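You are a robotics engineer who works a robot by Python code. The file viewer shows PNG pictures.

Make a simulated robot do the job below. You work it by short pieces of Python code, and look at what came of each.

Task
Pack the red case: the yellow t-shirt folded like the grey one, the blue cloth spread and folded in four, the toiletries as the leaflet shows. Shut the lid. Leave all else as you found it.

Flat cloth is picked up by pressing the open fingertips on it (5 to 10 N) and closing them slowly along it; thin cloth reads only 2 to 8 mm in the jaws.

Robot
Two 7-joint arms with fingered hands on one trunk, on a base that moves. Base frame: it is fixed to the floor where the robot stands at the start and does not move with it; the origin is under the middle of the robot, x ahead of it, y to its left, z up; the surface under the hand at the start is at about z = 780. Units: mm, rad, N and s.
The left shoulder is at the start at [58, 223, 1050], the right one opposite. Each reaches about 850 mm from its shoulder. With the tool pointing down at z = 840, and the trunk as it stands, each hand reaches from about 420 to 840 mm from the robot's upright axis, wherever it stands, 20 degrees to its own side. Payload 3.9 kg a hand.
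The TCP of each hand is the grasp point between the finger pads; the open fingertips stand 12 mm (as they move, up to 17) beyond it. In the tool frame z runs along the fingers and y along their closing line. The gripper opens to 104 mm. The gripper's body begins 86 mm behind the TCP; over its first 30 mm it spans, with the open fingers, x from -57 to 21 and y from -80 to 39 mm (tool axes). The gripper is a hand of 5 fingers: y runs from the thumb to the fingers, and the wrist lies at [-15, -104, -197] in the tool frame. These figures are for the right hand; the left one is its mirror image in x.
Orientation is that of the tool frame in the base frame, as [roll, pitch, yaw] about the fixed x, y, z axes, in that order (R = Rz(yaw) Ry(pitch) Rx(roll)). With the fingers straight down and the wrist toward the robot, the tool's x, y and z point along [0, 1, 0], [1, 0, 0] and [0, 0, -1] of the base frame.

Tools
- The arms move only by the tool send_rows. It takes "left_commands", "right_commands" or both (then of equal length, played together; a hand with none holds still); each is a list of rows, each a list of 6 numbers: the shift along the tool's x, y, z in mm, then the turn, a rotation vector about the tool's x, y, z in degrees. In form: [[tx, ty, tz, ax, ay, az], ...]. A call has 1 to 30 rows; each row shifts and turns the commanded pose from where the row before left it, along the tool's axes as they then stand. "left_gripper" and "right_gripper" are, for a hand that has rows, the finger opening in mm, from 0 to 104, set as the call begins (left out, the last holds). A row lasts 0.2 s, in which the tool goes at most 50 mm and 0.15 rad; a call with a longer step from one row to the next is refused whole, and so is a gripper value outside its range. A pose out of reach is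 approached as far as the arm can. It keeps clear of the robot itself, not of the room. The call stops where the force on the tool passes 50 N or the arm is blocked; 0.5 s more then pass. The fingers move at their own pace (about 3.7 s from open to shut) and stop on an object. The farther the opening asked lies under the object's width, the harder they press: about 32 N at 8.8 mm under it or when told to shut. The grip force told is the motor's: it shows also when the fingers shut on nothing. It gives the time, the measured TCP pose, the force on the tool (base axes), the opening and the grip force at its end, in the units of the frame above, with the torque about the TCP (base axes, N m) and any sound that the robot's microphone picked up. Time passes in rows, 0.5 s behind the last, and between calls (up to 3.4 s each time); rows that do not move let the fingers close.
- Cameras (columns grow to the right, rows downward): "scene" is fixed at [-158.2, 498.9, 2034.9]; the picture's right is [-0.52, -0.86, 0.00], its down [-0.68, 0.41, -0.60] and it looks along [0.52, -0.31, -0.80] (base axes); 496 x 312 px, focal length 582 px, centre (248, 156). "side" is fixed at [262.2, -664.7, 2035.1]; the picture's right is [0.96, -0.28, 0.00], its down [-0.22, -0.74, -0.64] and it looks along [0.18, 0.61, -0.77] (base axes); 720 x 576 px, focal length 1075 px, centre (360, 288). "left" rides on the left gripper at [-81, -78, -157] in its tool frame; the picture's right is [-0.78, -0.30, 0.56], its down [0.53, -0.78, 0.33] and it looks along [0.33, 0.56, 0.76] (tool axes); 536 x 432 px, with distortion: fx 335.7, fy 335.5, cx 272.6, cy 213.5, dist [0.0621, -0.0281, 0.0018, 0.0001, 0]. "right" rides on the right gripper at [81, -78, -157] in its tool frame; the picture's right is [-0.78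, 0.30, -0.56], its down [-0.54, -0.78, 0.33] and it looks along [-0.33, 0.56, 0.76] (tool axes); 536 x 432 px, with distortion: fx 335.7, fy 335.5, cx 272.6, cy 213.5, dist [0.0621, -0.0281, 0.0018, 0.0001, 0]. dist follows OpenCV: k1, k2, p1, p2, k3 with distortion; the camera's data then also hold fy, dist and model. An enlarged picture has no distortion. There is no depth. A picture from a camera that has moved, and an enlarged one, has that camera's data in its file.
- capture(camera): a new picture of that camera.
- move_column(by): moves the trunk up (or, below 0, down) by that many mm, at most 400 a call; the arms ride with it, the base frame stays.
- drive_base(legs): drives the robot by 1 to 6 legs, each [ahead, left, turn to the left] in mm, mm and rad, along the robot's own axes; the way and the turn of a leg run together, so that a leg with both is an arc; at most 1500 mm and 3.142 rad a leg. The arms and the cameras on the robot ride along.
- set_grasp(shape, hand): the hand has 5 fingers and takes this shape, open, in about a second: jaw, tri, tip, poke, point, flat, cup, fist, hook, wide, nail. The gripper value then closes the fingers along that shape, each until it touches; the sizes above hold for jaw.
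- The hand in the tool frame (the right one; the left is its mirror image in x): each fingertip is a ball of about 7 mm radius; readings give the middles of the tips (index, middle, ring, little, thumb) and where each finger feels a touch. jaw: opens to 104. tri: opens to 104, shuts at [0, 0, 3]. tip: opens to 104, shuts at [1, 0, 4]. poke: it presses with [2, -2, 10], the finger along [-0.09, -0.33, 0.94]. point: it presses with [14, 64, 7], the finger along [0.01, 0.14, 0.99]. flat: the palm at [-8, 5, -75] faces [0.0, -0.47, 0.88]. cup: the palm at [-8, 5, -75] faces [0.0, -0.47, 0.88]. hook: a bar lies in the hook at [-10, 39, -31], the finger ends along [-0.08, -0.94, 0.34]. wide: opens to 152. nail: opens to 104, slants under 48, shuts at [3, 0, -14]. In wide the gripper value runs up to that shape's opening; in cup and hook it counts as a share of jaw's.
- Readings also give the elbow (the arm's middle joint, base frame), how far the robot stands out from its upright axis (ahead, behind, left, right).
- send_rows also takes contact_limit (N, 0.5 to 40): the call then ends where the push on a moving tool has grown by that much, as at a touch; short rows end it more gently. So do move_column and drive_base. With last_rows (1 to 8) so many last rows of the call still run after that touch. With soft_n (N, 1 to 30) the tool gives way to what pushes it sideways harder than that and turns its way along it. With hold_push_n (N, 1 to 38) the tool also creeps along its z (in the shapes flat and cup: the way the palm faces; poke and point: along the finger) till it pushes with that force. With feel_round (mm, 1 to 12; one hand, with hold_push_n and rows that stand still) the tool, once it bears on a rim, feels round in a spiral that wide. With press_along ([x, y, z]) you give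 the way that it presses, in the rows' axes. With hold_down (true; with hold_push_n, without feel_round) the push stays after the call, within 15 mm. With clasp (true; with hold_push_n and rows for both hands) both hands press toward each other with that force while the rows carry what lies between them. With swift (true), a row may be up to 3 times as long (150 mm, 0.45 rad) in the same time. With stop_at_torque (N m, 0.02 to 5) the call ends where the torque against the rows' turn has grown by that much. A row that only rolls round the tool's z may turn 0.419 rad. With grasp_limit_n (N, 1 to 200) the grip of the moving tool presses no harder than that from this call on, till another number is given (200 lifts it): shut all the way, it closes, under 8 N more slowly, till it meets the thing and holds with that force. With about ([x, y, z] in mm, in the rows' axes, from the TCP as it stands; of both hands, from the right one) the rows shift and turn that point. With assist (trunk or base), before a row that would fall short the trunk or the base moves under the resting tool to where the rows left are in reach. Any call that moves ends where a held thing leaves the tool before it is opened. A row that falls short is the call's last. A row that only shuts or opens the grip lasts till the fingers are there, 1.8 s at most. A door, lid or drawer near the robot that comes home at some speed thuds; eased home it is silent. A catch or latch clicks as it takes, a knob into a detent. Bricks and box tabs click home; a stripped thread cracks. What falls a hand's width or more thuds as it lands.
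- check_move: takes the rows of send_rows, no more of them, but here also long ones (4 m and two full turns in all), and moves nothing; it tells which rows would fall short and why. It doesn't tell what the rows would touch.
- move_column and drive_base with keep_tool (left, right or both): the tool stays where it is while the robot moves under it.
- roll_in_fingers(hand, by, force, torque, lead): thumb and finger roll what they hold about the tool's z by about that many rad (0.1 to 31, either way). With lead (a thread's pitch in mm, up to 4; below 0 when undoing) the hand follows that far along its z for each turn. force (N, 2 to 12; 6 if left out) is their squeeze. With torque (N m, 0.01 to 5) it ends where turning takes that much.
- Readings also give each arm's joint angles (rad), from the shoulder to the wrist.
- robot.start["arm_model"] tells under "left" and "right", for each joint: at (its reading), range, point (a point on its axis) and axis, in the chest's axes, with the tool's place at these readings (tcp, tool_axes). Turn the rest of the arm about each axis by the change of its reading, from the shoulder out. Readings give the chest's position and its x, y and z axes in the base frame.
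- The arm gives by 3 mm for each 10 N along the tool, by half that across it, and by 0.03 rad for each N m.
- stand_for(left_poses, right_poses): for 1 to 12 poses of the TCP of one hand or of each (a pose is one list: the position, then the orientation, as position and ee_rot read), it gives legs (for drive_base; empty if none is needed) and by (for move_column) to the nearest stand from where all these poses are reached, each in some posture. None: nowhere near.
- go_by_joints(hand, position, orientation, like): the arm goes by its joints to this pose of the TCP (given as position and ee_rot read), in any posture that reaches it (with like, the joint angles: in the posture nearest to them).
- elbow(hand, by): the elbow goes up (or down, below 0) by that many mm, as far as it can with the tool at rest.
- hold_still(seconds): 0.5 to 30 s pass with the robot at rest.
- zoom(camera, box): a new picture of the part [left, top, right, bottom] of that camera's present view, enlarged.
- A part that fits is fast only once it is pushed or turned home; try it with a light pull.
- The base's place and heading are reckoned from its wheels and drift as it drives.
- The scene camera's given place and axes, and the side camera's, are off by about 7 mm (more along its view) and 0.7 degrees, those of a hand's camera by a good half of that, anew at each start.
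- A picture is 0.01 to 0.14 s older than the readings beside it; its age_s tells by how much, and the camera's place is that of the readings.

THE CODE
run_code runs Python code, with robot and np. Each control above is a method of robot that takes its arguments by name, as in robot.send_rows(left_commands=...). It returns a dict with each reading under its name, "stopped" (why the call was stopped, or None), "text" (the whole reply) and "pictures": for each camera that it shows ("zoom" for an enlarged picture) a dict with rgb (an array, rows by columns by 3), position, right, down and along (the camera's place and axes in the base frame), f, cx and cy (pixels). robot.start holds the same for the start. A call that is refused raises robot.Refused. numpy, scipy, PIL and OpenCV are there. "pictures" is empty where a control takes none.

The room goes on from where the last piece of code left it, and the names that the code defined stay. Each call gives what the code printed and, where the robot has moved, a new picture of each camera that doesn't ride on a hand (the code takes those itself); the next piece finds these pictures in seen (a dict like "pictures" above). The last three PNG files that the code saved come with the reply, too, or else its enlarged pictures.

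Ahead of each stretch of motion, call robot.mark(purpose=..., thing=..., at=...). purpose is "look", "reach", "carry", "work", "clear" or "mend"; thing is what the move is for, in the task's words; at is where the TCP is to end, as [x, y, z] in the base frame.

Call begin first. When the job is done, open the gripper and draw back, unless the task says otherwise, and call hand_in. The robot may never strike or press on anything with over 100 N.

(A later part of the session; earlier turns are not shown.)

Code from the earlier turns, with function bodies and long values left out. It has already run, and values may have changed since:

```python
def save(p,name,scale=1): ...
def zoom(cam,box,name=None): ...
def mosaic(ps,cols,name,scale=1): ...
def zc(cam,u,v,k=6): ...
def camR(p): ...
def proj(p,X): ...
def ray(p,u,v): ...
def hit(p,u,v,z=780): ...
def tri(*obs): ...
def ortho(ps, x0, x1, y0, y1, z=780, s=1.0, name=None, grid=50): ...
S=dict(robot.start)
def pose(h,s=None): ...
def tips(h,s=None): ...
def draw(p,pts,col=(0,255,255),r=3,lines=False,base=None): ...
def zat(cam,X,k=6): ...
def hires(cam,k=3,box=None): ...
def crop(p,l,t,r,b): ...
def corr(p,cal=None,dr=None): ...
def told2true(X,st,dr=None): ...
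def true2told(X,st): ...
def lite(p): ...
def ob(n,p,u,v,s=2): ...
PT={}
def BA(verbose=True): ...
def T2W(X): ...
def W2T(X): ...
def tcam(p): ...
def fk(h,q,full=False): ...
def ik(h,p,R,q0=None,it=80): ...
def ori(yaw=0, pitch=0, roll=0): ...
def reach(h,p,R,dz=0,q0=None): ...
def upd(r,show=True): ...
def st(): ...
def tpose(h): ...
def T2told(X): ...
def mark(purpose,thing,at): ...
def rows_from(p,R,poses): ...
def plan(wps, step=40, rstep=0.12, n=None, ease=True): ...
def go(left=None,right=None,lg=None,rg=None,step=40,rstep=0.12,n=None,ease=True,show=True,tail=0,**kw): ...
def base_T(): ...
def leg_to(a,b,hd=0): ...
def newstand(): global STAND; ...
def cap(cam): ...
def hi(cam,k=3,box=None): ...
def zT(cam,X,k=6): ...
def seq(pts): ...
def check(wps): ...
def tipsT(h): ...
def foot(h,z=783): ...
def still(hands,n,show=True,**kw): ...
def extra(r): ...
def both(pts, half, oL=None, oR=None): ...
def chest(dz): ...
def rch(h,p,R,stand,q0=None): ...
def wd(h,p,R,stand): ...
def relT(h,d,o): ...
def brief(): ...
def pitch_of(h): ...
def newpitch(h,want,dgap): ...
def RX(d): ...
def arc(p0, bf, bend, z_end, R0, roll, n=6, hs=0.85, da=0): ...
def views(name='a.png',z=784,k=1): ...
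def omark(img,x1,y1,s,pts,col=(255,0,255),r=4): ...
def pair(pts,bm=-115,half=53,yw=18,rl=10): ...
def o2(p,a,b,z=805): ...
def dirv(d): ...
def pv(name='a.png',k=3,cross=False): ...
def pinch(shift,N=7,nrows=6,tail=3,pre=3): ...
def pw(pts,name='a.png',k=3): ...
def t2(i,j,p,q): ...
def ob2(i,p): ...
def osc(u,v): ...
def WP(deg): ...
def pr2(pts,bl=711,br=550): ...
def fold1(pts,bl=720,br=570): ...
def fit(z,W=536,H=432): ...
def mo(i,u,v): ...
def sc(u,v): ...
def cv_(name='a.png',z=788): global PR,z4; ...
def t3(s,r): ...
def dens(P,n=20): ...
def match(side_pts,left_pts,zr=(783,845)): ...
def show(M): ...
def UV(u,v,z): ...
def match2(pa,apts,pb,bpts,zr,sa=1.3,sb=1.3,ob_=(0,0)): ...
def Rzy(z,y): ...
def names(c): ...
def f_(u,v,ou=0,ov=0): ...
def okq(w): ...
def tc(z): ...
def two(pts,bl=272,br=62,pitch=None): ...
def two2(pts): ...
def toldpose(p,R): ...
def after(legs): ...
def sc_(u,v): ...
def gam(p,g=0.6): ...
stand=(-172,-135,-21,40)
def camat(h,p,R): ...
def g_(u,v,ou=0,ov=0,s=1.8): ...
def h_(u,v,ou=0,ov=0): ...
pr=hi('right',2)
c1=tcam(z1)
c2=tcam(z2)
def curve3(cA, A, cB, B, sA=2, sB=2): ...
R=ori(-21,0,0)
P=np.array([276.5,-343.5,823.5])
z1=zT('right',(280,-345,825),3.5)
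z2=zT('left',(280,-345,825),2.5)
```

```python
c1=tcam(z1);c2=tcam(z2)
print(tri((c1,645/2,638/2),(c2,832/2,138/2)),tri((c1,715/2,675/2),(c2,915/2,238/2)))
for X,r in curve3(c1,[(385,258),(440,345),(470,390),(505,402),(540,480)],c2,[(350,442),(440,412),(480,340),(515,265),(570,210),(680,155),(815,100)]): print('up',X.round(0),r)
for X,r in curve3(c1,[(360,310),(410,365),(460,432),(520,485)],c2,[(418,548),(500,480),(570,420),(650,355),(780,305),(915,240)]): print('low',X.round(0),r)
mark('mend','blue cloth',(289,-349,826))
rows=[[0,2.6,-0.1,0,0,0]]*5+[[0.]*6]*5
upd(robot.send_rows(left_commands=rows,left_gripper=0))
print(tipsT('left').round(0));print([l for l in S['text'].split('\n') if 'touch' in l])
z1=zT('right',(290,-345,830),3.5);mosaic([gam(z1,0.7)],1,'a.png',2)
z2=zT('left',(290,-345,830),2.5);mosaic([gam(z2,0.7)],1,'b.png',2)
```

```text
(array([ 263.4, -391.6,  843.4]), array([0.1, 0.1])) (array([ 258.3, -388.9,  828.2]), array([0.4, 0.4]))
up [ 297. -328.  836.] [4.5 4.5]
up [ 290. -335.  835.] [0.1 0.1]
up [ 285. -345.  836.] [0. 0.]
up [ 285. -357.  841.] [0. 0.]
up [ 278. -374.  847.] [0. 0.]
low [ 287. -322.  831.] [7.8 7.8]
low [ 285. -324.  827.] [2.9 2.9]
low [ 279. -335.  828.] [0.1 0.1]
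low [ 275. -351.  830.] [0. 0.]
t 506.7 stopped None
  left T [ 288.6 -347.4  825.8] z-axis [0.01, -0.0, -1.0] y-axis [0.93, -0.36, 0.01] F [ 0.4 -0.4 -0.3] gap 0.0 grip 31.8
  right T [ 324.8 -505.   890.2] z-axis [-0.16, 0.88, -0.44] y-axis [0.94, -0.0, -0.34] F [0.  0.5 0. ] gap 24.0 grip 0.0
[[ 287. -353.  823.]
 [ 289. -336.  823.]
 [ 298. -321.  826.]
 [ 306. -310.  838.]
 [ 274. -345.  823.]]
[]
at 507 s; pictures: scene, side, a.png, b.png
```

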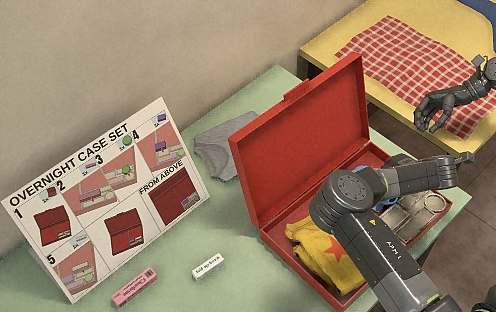

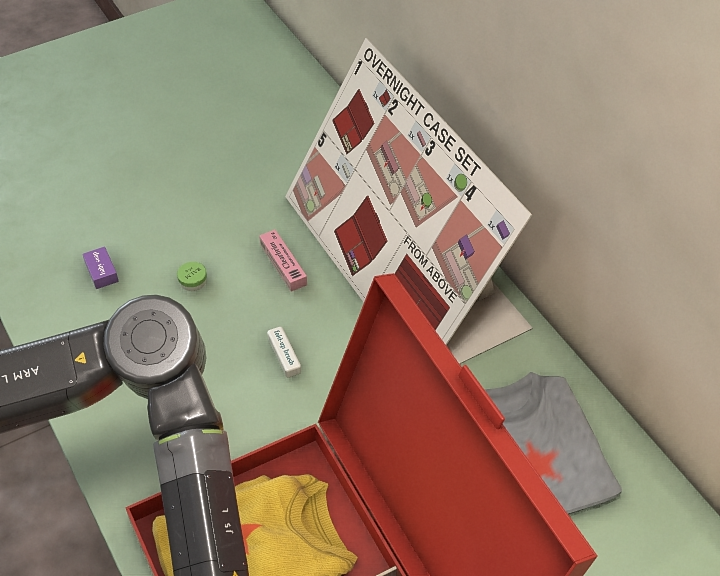

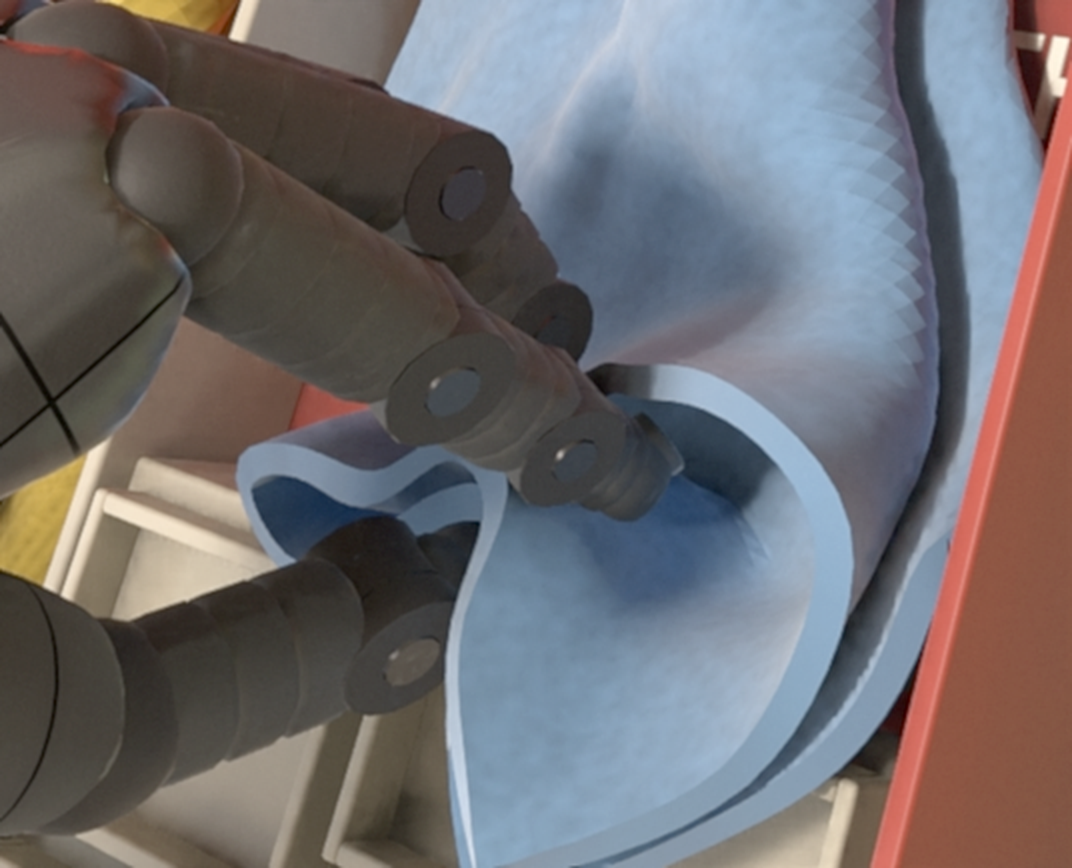

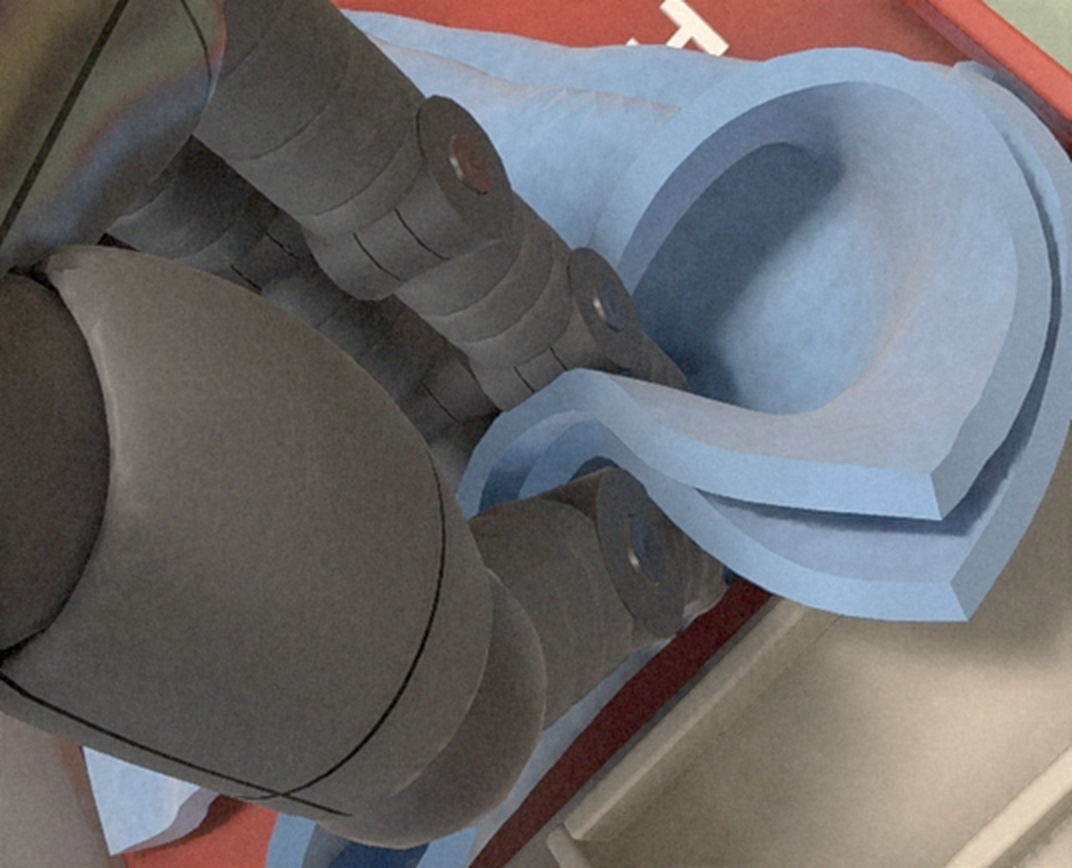

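```python
pr2=hi('right',2);save(pr2,'a.png',1)
ps=hi('side',2);save(ps,'b.png',1)
pc=hi('scene',3);save(pc,'c.png',1)
print(PT.keys() if hasattr(PT,'keys') else PT)
```

```text
dict_keys(['Hletter', 'Lix0', 'Lth0', 'Rix0', 'Rth0', 'Ttop', 'a2', 'a3', 'a5', 'baseBL', 'baseBR', 'blueC', 'g4', 'g5', 'leafTL', 'leafTR', 'lidLback', 'lidLrim', 'lidRback', 'lidRrim', 'p1TL', 'p4TR', 'pinkBR', 'standBR', 'ytab', 'Rth1', 'blueA', 'blueB', 'colL', 'colR', 'leafBL', 'leafBR', 'pinkBL', 'pinkFL', 'pinkFR', 'purBL', 'purBR', 'purFR', 'st1', 'st2', 'st3', 'st4', 'st5', 'divB', 'tabR', 'Lix9', 'brFR', 'brNR', 'caseFR', 'chk', 'tabFR', 'ytabFL'])
at 507 s; pictures: a.png, b.png, c.png
```

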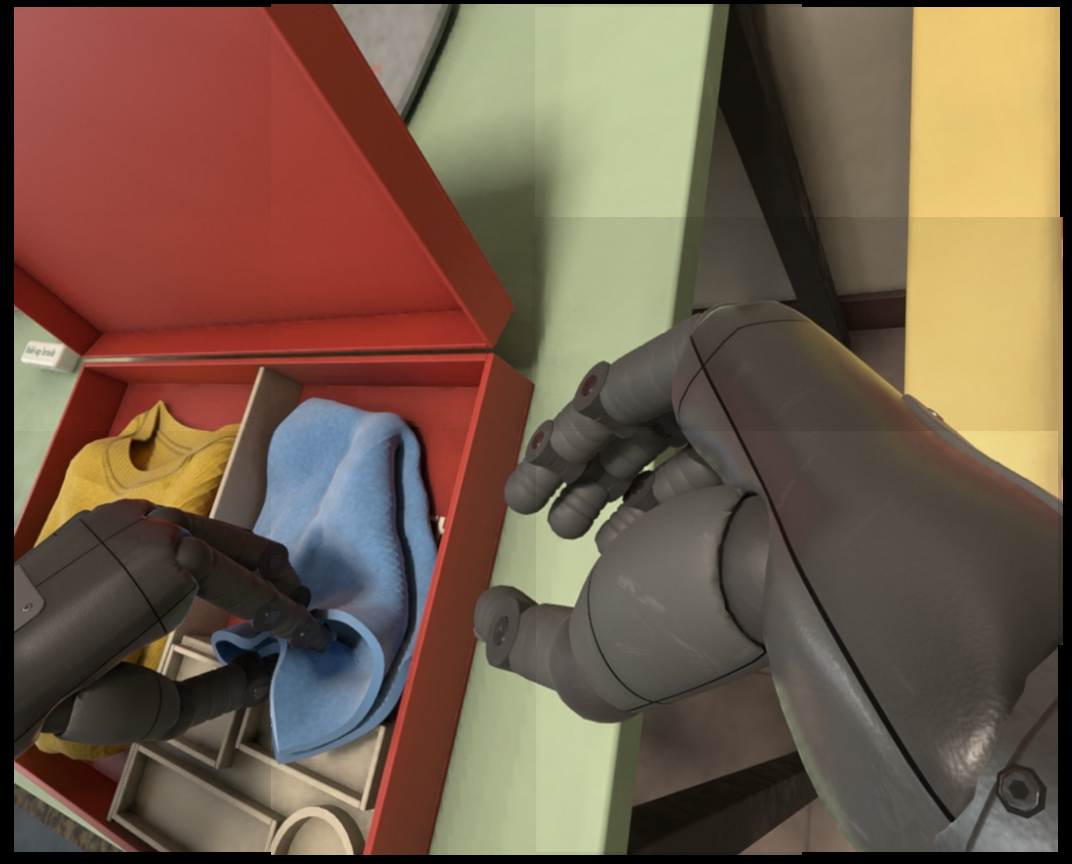

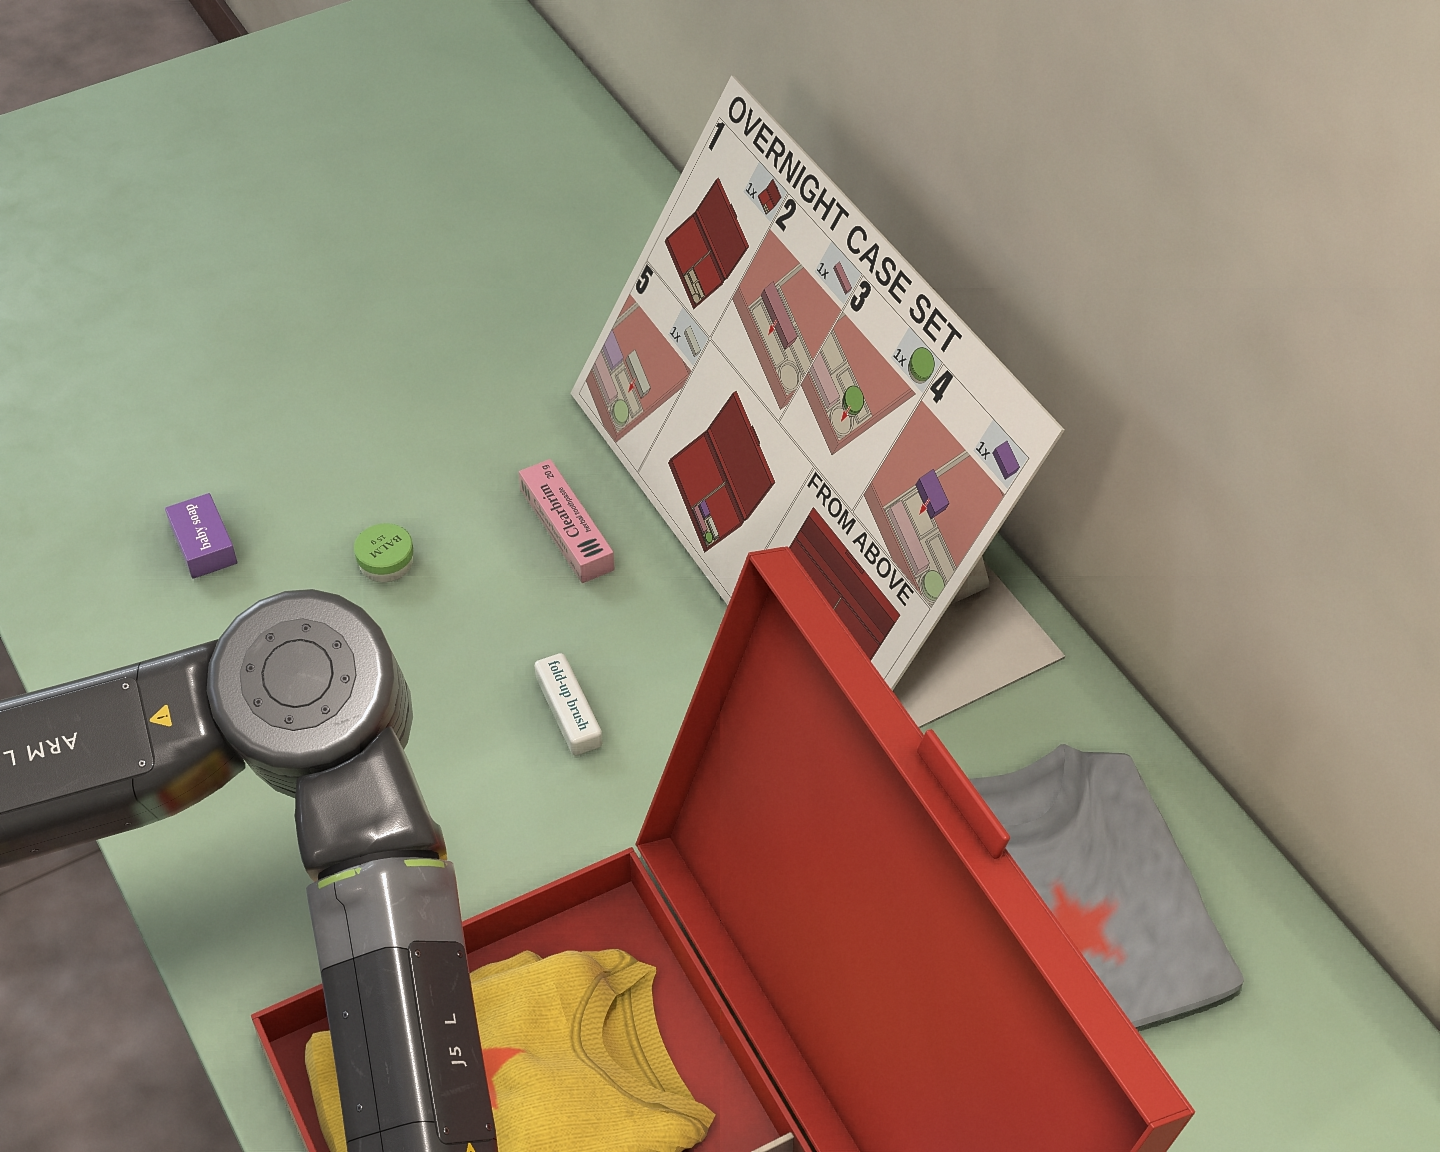

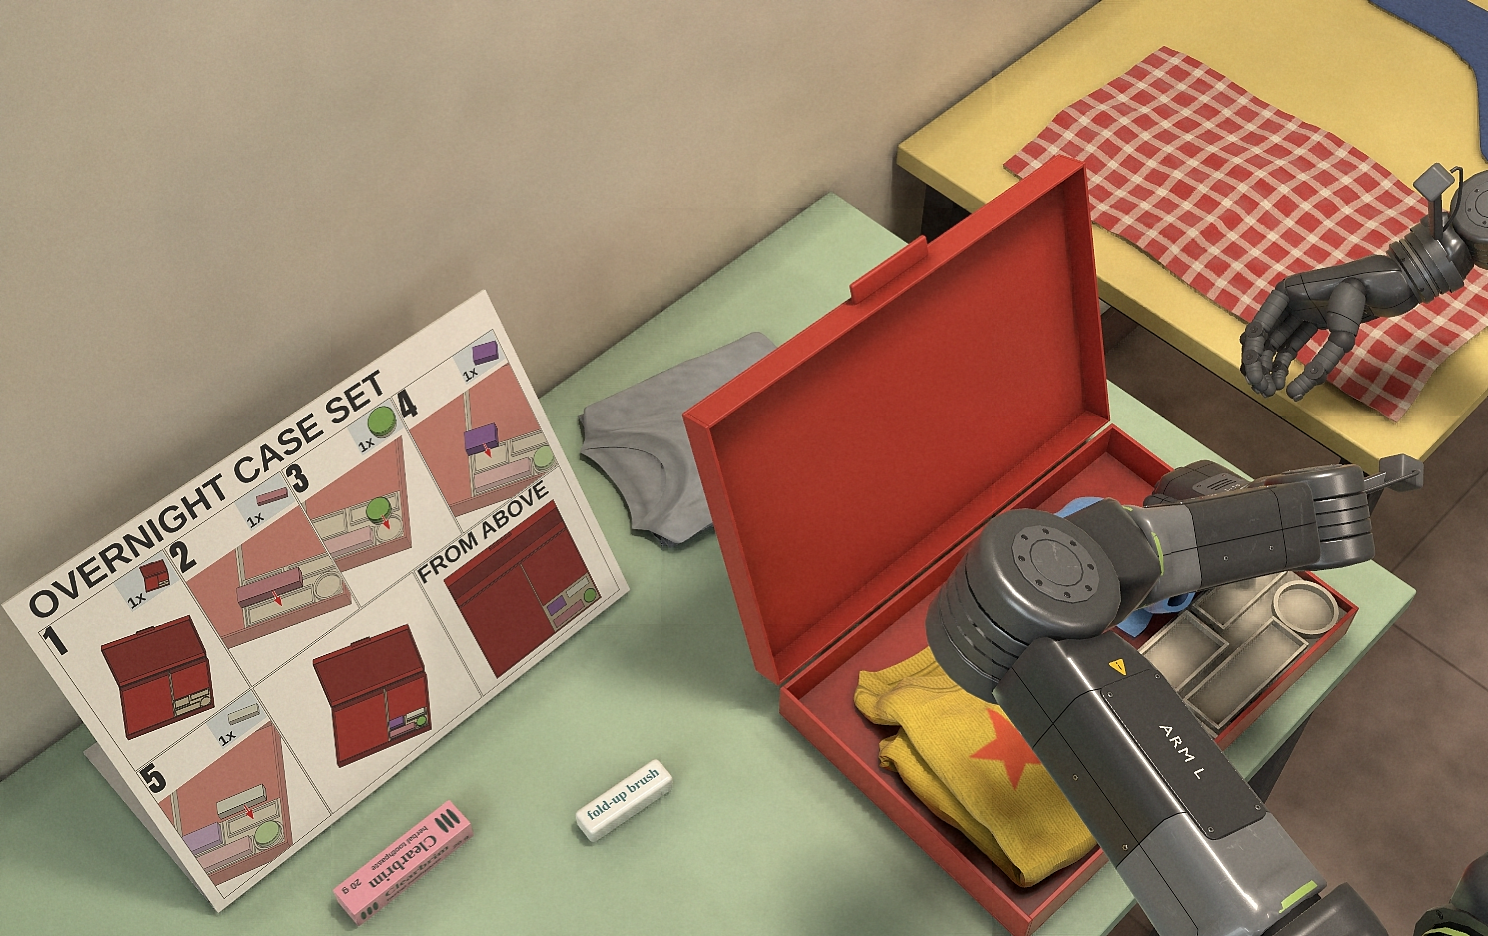

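```python
cr0=tcam(pr);cr=tcam(pr2);cs=tcam(ps);cc=tcam(pc)
print('before: BR',hit(cr0,496,299,818).round(1),'BL',hit(cr0,82,354,818).round(1),'divB',hit(cr0,266,339,818).round(1))
print('after : BR',hit(cr,494,354,818).round(1),'BL',hit(cr,85,361,818).round(1),'divB',hit(cr,262,367,818).round(1))
print('scene: BR',hit(cc,1112,424,818).round(1),'BL',hit(cc,781,690,818).round(1),'FR',hit(cc,1358,608,818).round(1),'FL',hit(cc,1028,920,818).round(1))
print('side: BL',hit(cs,635,848,818).round(1),'FL',hit(cs,252,1014,818).round(1))
for k in('baseBL','baseBR','caseFR','divB','lidLrim','lidRrim'): print(k,PT[k])
```

```text
before: BR [ 456.1 -419.6  818. ] BL [470.8  -6.1 818. ] divB [ 455.5 -244.3  818. ]
after : BR [ 426. -424.  818.] BL [463.7 -15.2 818. ] divB [ 436.2 -247.9  818. ]
scene: BR [ 428.3 -416.   818. ] BL [444.8  -7.  818. ] FR [ 162.  -405.2  818. ] FL [180.4   2.4 818. ]
side: BL [447.2  -8.8 818. ] FL [179.    3.9 818. ]
baseBL [439.  101.3 816.9]
baseBR [ 533.8 -296.7  816.9]
caseFR [ 274.3 -359.2  817.4]
divB [ 484.3 -120.3  819.1]
lidLrim [ 520.   120.  1074.9]
lidRrim [ 616.1 -276.5 1074.4]
at 507 s; pictures: none, as the robot has not moved
```

```python
CY=-2.5
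def CF(da,db,z=0):
    c,s=np.cos(np.radians(CY)),np.sin(np.radians(CY));return np.array([428+c*da-s*db,-417+s*da+c*db,z])
Lw=seq([((292,-347,860),(-21,0,0)),((315,-350,950),(-45,0,0)),((338,-365,1050),(-92,0,0))])
Rw=seq([((320,-520,892),(-2,-20,61)),((305,-565,900),(-8,-20,58)),((285,-610,905),(-14,-20,56))])
print([wd('left',p,R,stand) for p,R in Lw],[wd('right',p,R,stand) for p,R in Rw])
ok=okq({'left':Lw,'right':Rw});print(ok)
if ok:
    mark('mend','blue cloth',Lw[-1][0])
    go(left=Lw,right=Rw,step=22,rstep=0.1,tail=3)
    pr=hi('right',2);save(pr,'a.png',1)
    zs=zT('scene',(340,-365,930),3.5);save(zs,'b.png',2)
    pl=hi('left',2);save(pl,'c.png',1)
```

```text
[434, 446, 540] [573, 568, 564]
True
t 511.3 stopped None
  left T [ 339.1 -366.1 1049.1] z-axis [-0.0, 0.01, -1.0] y-axis [-0.03, -1.0, -0.01] F [ 0.5 -0.3 -0.5] gap 0.0 grip 32.1
  right T [ 285.1 -610.1  905. ] z-axis [0.01, 0.86, -0.52] y-axis [0.91, -0.22, -0.34] F [-0.3  0.4  0.5] gap 24.0 grip 0.1
  rows 19 err {'left': [1.1, -1.1, -0.9], 'right': [0.1, -0.1, 0.0]}
at 514 s; pictures: scene, side, a.png, b.png, c.png
```

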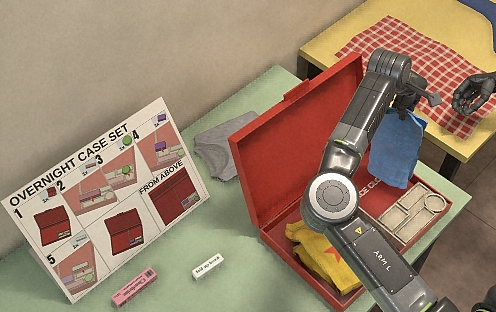

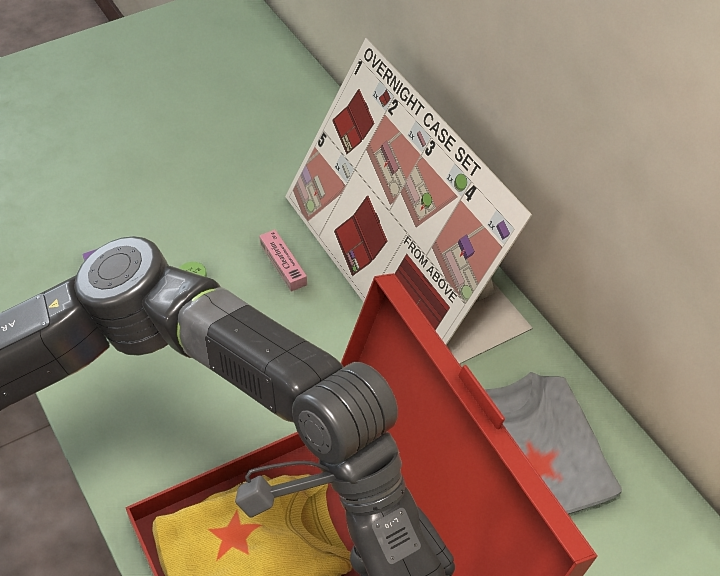

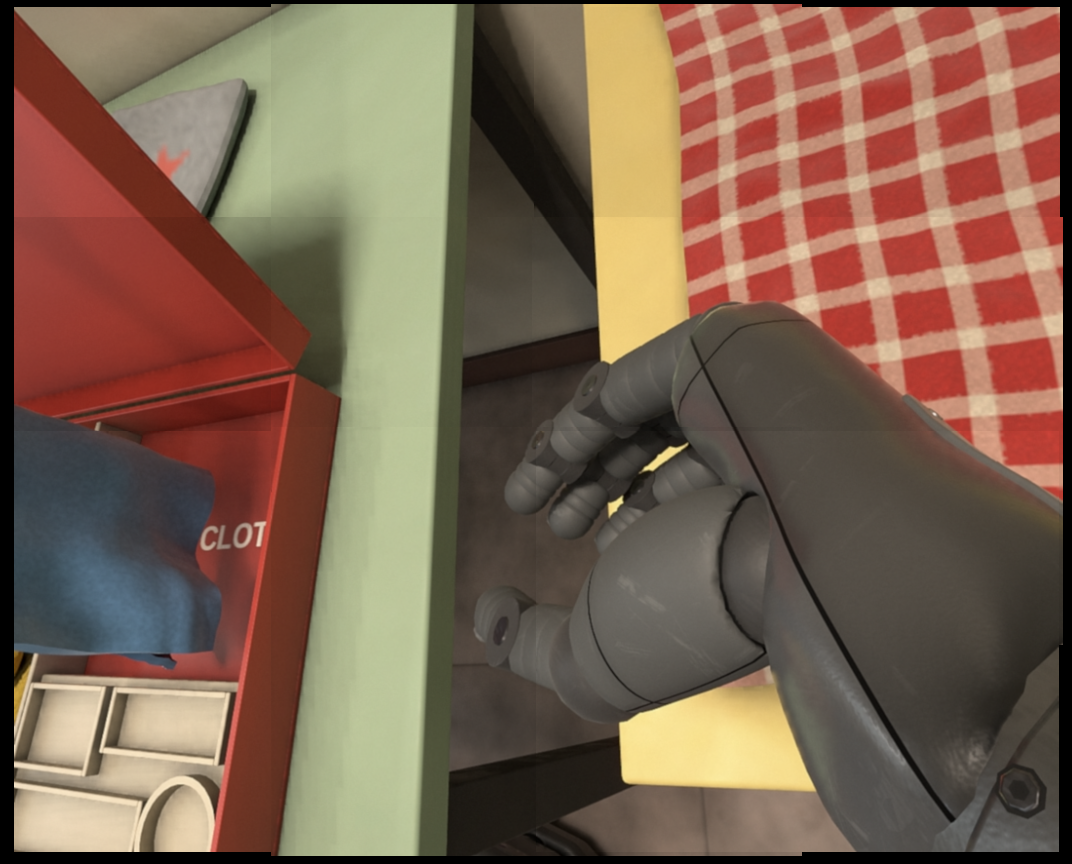

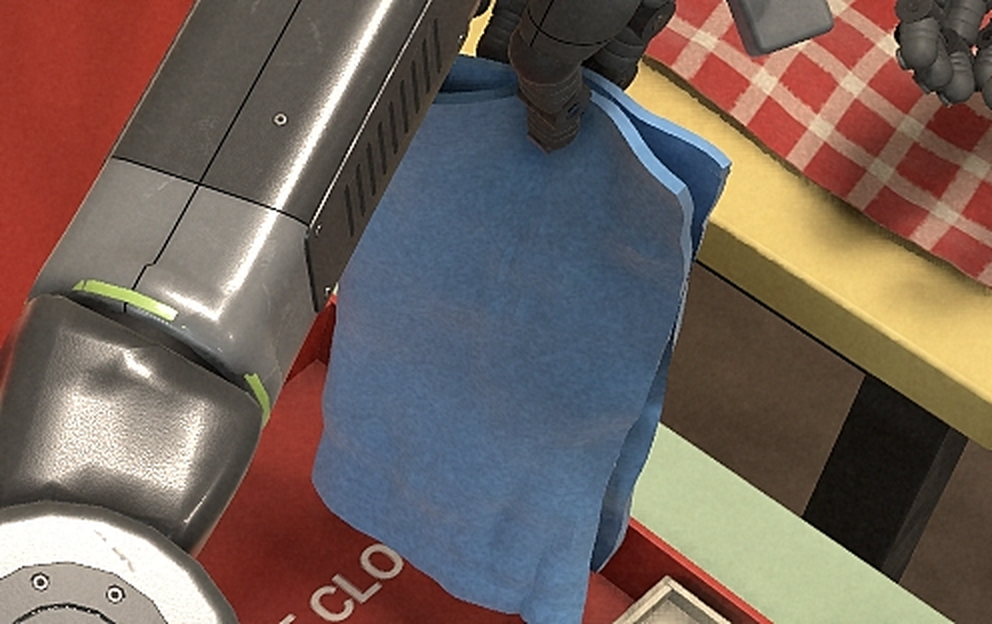

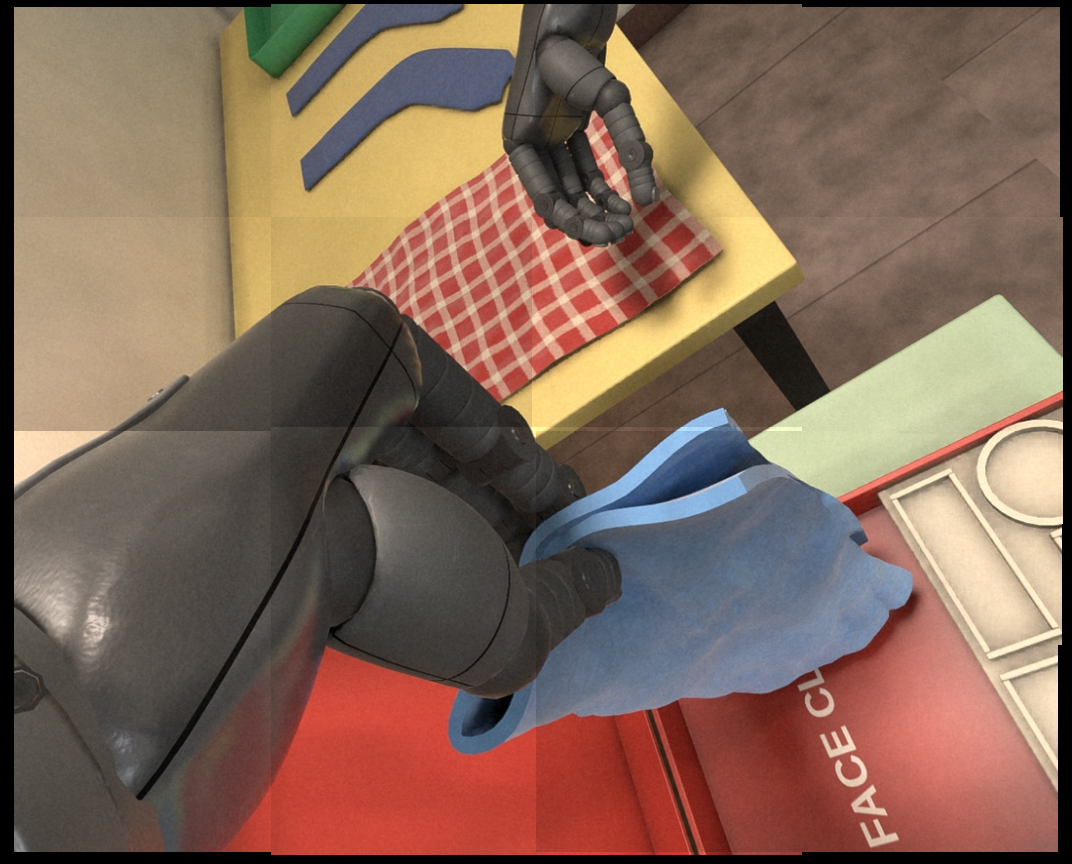

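```python
z1=zT('right',(325,-360,850),3);mosaic([gam(z1,0.55)],1,'a.png',2)
z2=zT('left',(330,-360,850),3);mosaic([gam(z2,0.8)],1,'b.png',2)
z3=zT('scene',(330,-360,880),4);mosaic([gam(z3,0.8)],1,'c.png',2)
```

```text
at 514 s; pictures: a.png, b.png, c.png
```

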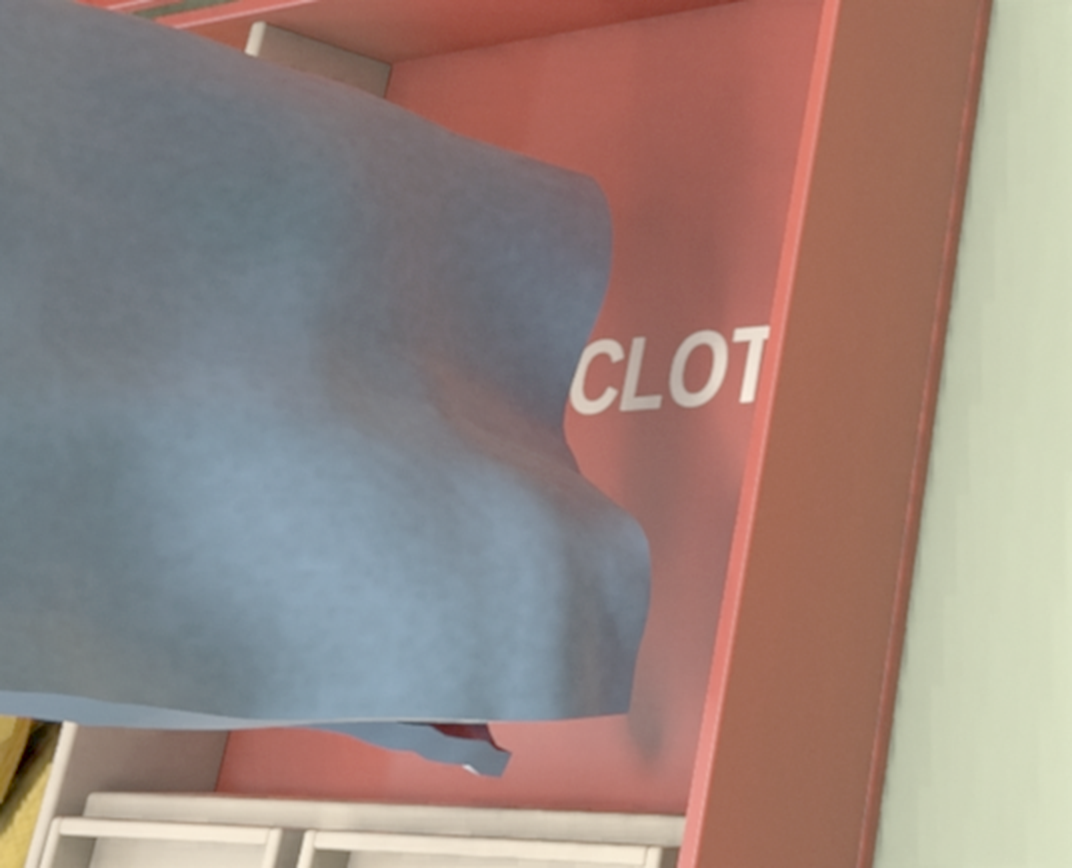

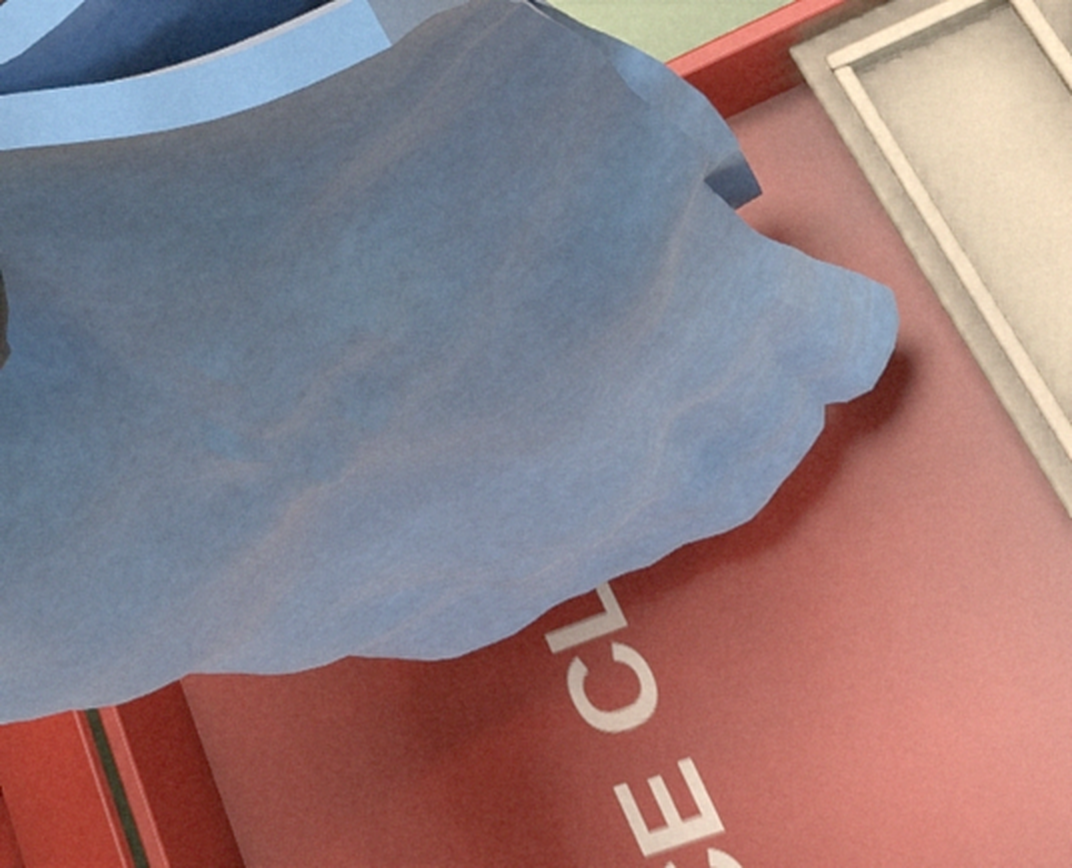

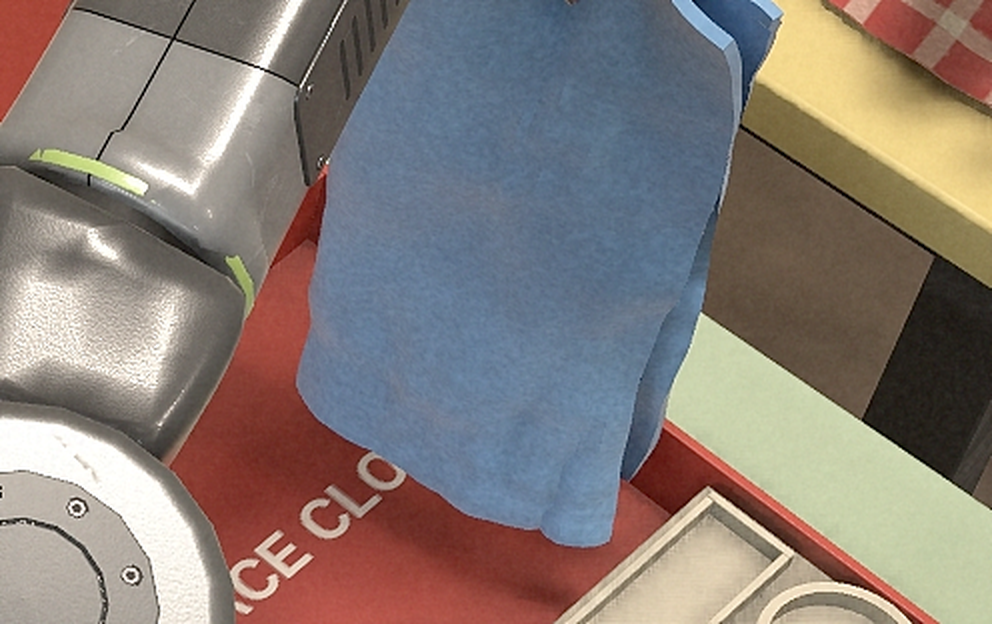

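```python
c1,c2,c3=tcam(z1),tcam(z2),tcam(z3)
def T(*o): 
    X,r=tri(*[(c,u/2,v/2) for c,u,v in o]);return X.round(0),r
print('corner right layer',T((c1,630,712),(c2,762,193)),T((c1,630,712),(c3,622,482)))
print('corner left layer',T((c1,505,770),(c2,893,290)),T((c1,505,770),(c3,610,540)))
print('fold end',T((c1,598,180),(c3,297,385)))
cl=tcam(pl);czs=tcam(zs)
print('top corners',tri((cl,725,410),(czs,728/2,160/2))[0].round(0),tri((cl,743,473),(czs,682/2,190/2))[0].round(0))
print('tray plate rear right',T((c2,790,47),(c3,710,488)))
print('brush pocket RR',T((c2,832,62),(c3,712,500)))
print('floor BR corner',hit(c3,307/2,241/2,783).round(0),'div back floor',hit(c1,391/2,64/2,783).round(0),'tray rear floor',hit(c1,218/2,793/2,783).round(0))
print('fold line pts',[hit(c1,u/2,v/2,z).round(0) for u,v,z in[(598,180,825)]])
# silhouette of fold edge in right cam against plane b=-362
def hitb(c,u,v,b):
    d=ray(c,u,v);o=np.array(c['position']);return o+d*(b-o[1])/d[1]
for u,v in[(60,0),(250,55),(450,130),(598,180),(612,240),(565,430),(650,550),(630,712),(300,722),(0,692)]: print(hitb(c1,u/2,v/2,-366).round(0))
```

```text
corner right layer (array([ 280., -386.,  814.]), array([1., 1.])) (array([ 280., -384.,  813.]), array([0.9, 0.9]))
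corner left layer (array([ 272., -361.,  817.]), array([0.5, 0.5])) (array([ 271., -360.,  816.]), array([1., 1.]))
fold end (array([ 383., -347.,  803.]), array([1.2, 1.2]))
top corners [ 283. -369. 1054.] [ 289. -356. 1046.]
tray plate rear right (array([ 263., -410.,  803.]), array([0.4, 0.4]))
brush pocket RR (array([ 258., -402.,  808.]), array([0.5, 0.5]))
floor BR corner [ 425. -412.  783.] div back floor [ 439. -244.  783.] tray rear floor [ 277. -232.  783.]
fold line pts [array([ 374., -374.,  825.])]
[ 379. -366.  915.]
[ 380. -366.  886.]
[ 378. -366.  850.]
[ 377. -366.  819.]
[ 366. -366.  814.]
[ 329. -366.  818.]
[ 310. -366.  797.]
[ 282. -366.  797.]
[ 278. -366.  858.]
[ 280. -366.  901.]
at 514 s; pictures: none, as the robot has not moved
```

```python
def LP(b,z,pit=0,a0=347): return ((a0+0.044*(b+345),b,z),(-92.5,pit,0))
W1=seq([LP(-400,1072,6),LP(-452,1062,12),LP(-458,1028,12),LP(-415,1018,8),LP(-365,1000,2),LP(-325,972,-3),LP(-305,955,-5)])
W2=seq([LP(-280,925,-5),LP(-280,900,-8),LP(-305,872,-14),LP(-335,848,-18),LP(-357,830,-18)])
print([wd('left',p,R,stand) for p,R in W1+W2])
print(okq({'left':W1+W2}))
print(tipsT('right').round(0))
```

```text
[559, 572, 568, 549, 531, 515, 506, 491, 495, 519, 546, 561]
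True
[[ 304. -608.  901.]
 [ 298. -616.  888.]
 [ 291. -628.  876.]
 [ 286. -646.  872.]
 [ 269. -603.  909.]]
at 514 s; pictures: scene, side
```

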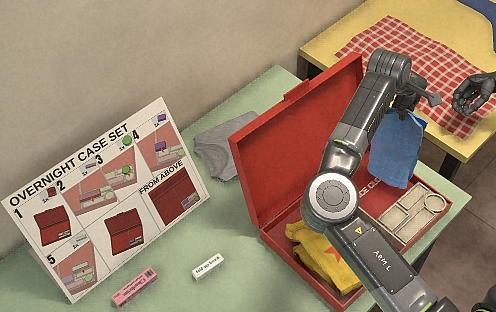

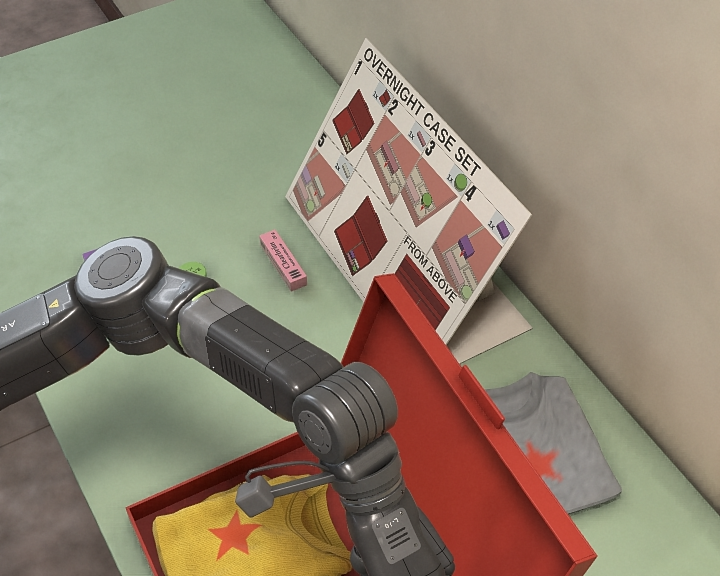

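```python
W1=seq([LP(-400,1076,6),LP(-450,1068,12),LP(-458,1032,12),LP(-415,1019,8),LP(-365,998,2),LP(-330,972,-3)])
mark('work','blue cloth',W1[-1][0])
go(left=W1,step=14,rstep=0.08,tail=2)
z1=zT('right',(335,-370,830),2.6);mosaic([gam(z1,0.6)],1,'a.png',2)
z2=zT('left',(320,-360,830),2);mosaic([gam(z2,0.8)],1,'b.png',2)
z3=zT('scene',(330,-350,860),4);mosaic([gam(z3,0.8)],1,'c.png',2)
```

```text
t 518.9 stopped None
  left T [ 348.1 -330.1  971.1] z-axis [-0.0, 0.05, -1.0] y-axis [-0.05, -1.0, -0.05] F [ 0.5 -0.3 -0.2] gap 0.0 grip 31.8
  right T [ 285.2 -610.1  904.8] z-axis [0.01, 0.86, -0.52] y-axis [0.91, -0.22, -0.34] F [0.1 0.4 0.1] gap 24.0 grip 0.2
  rows 24 err {'left': [0.4, -0.1, -0.9]}
at 519 s; pictures: scene, side, a.png, b.png, c.png
```

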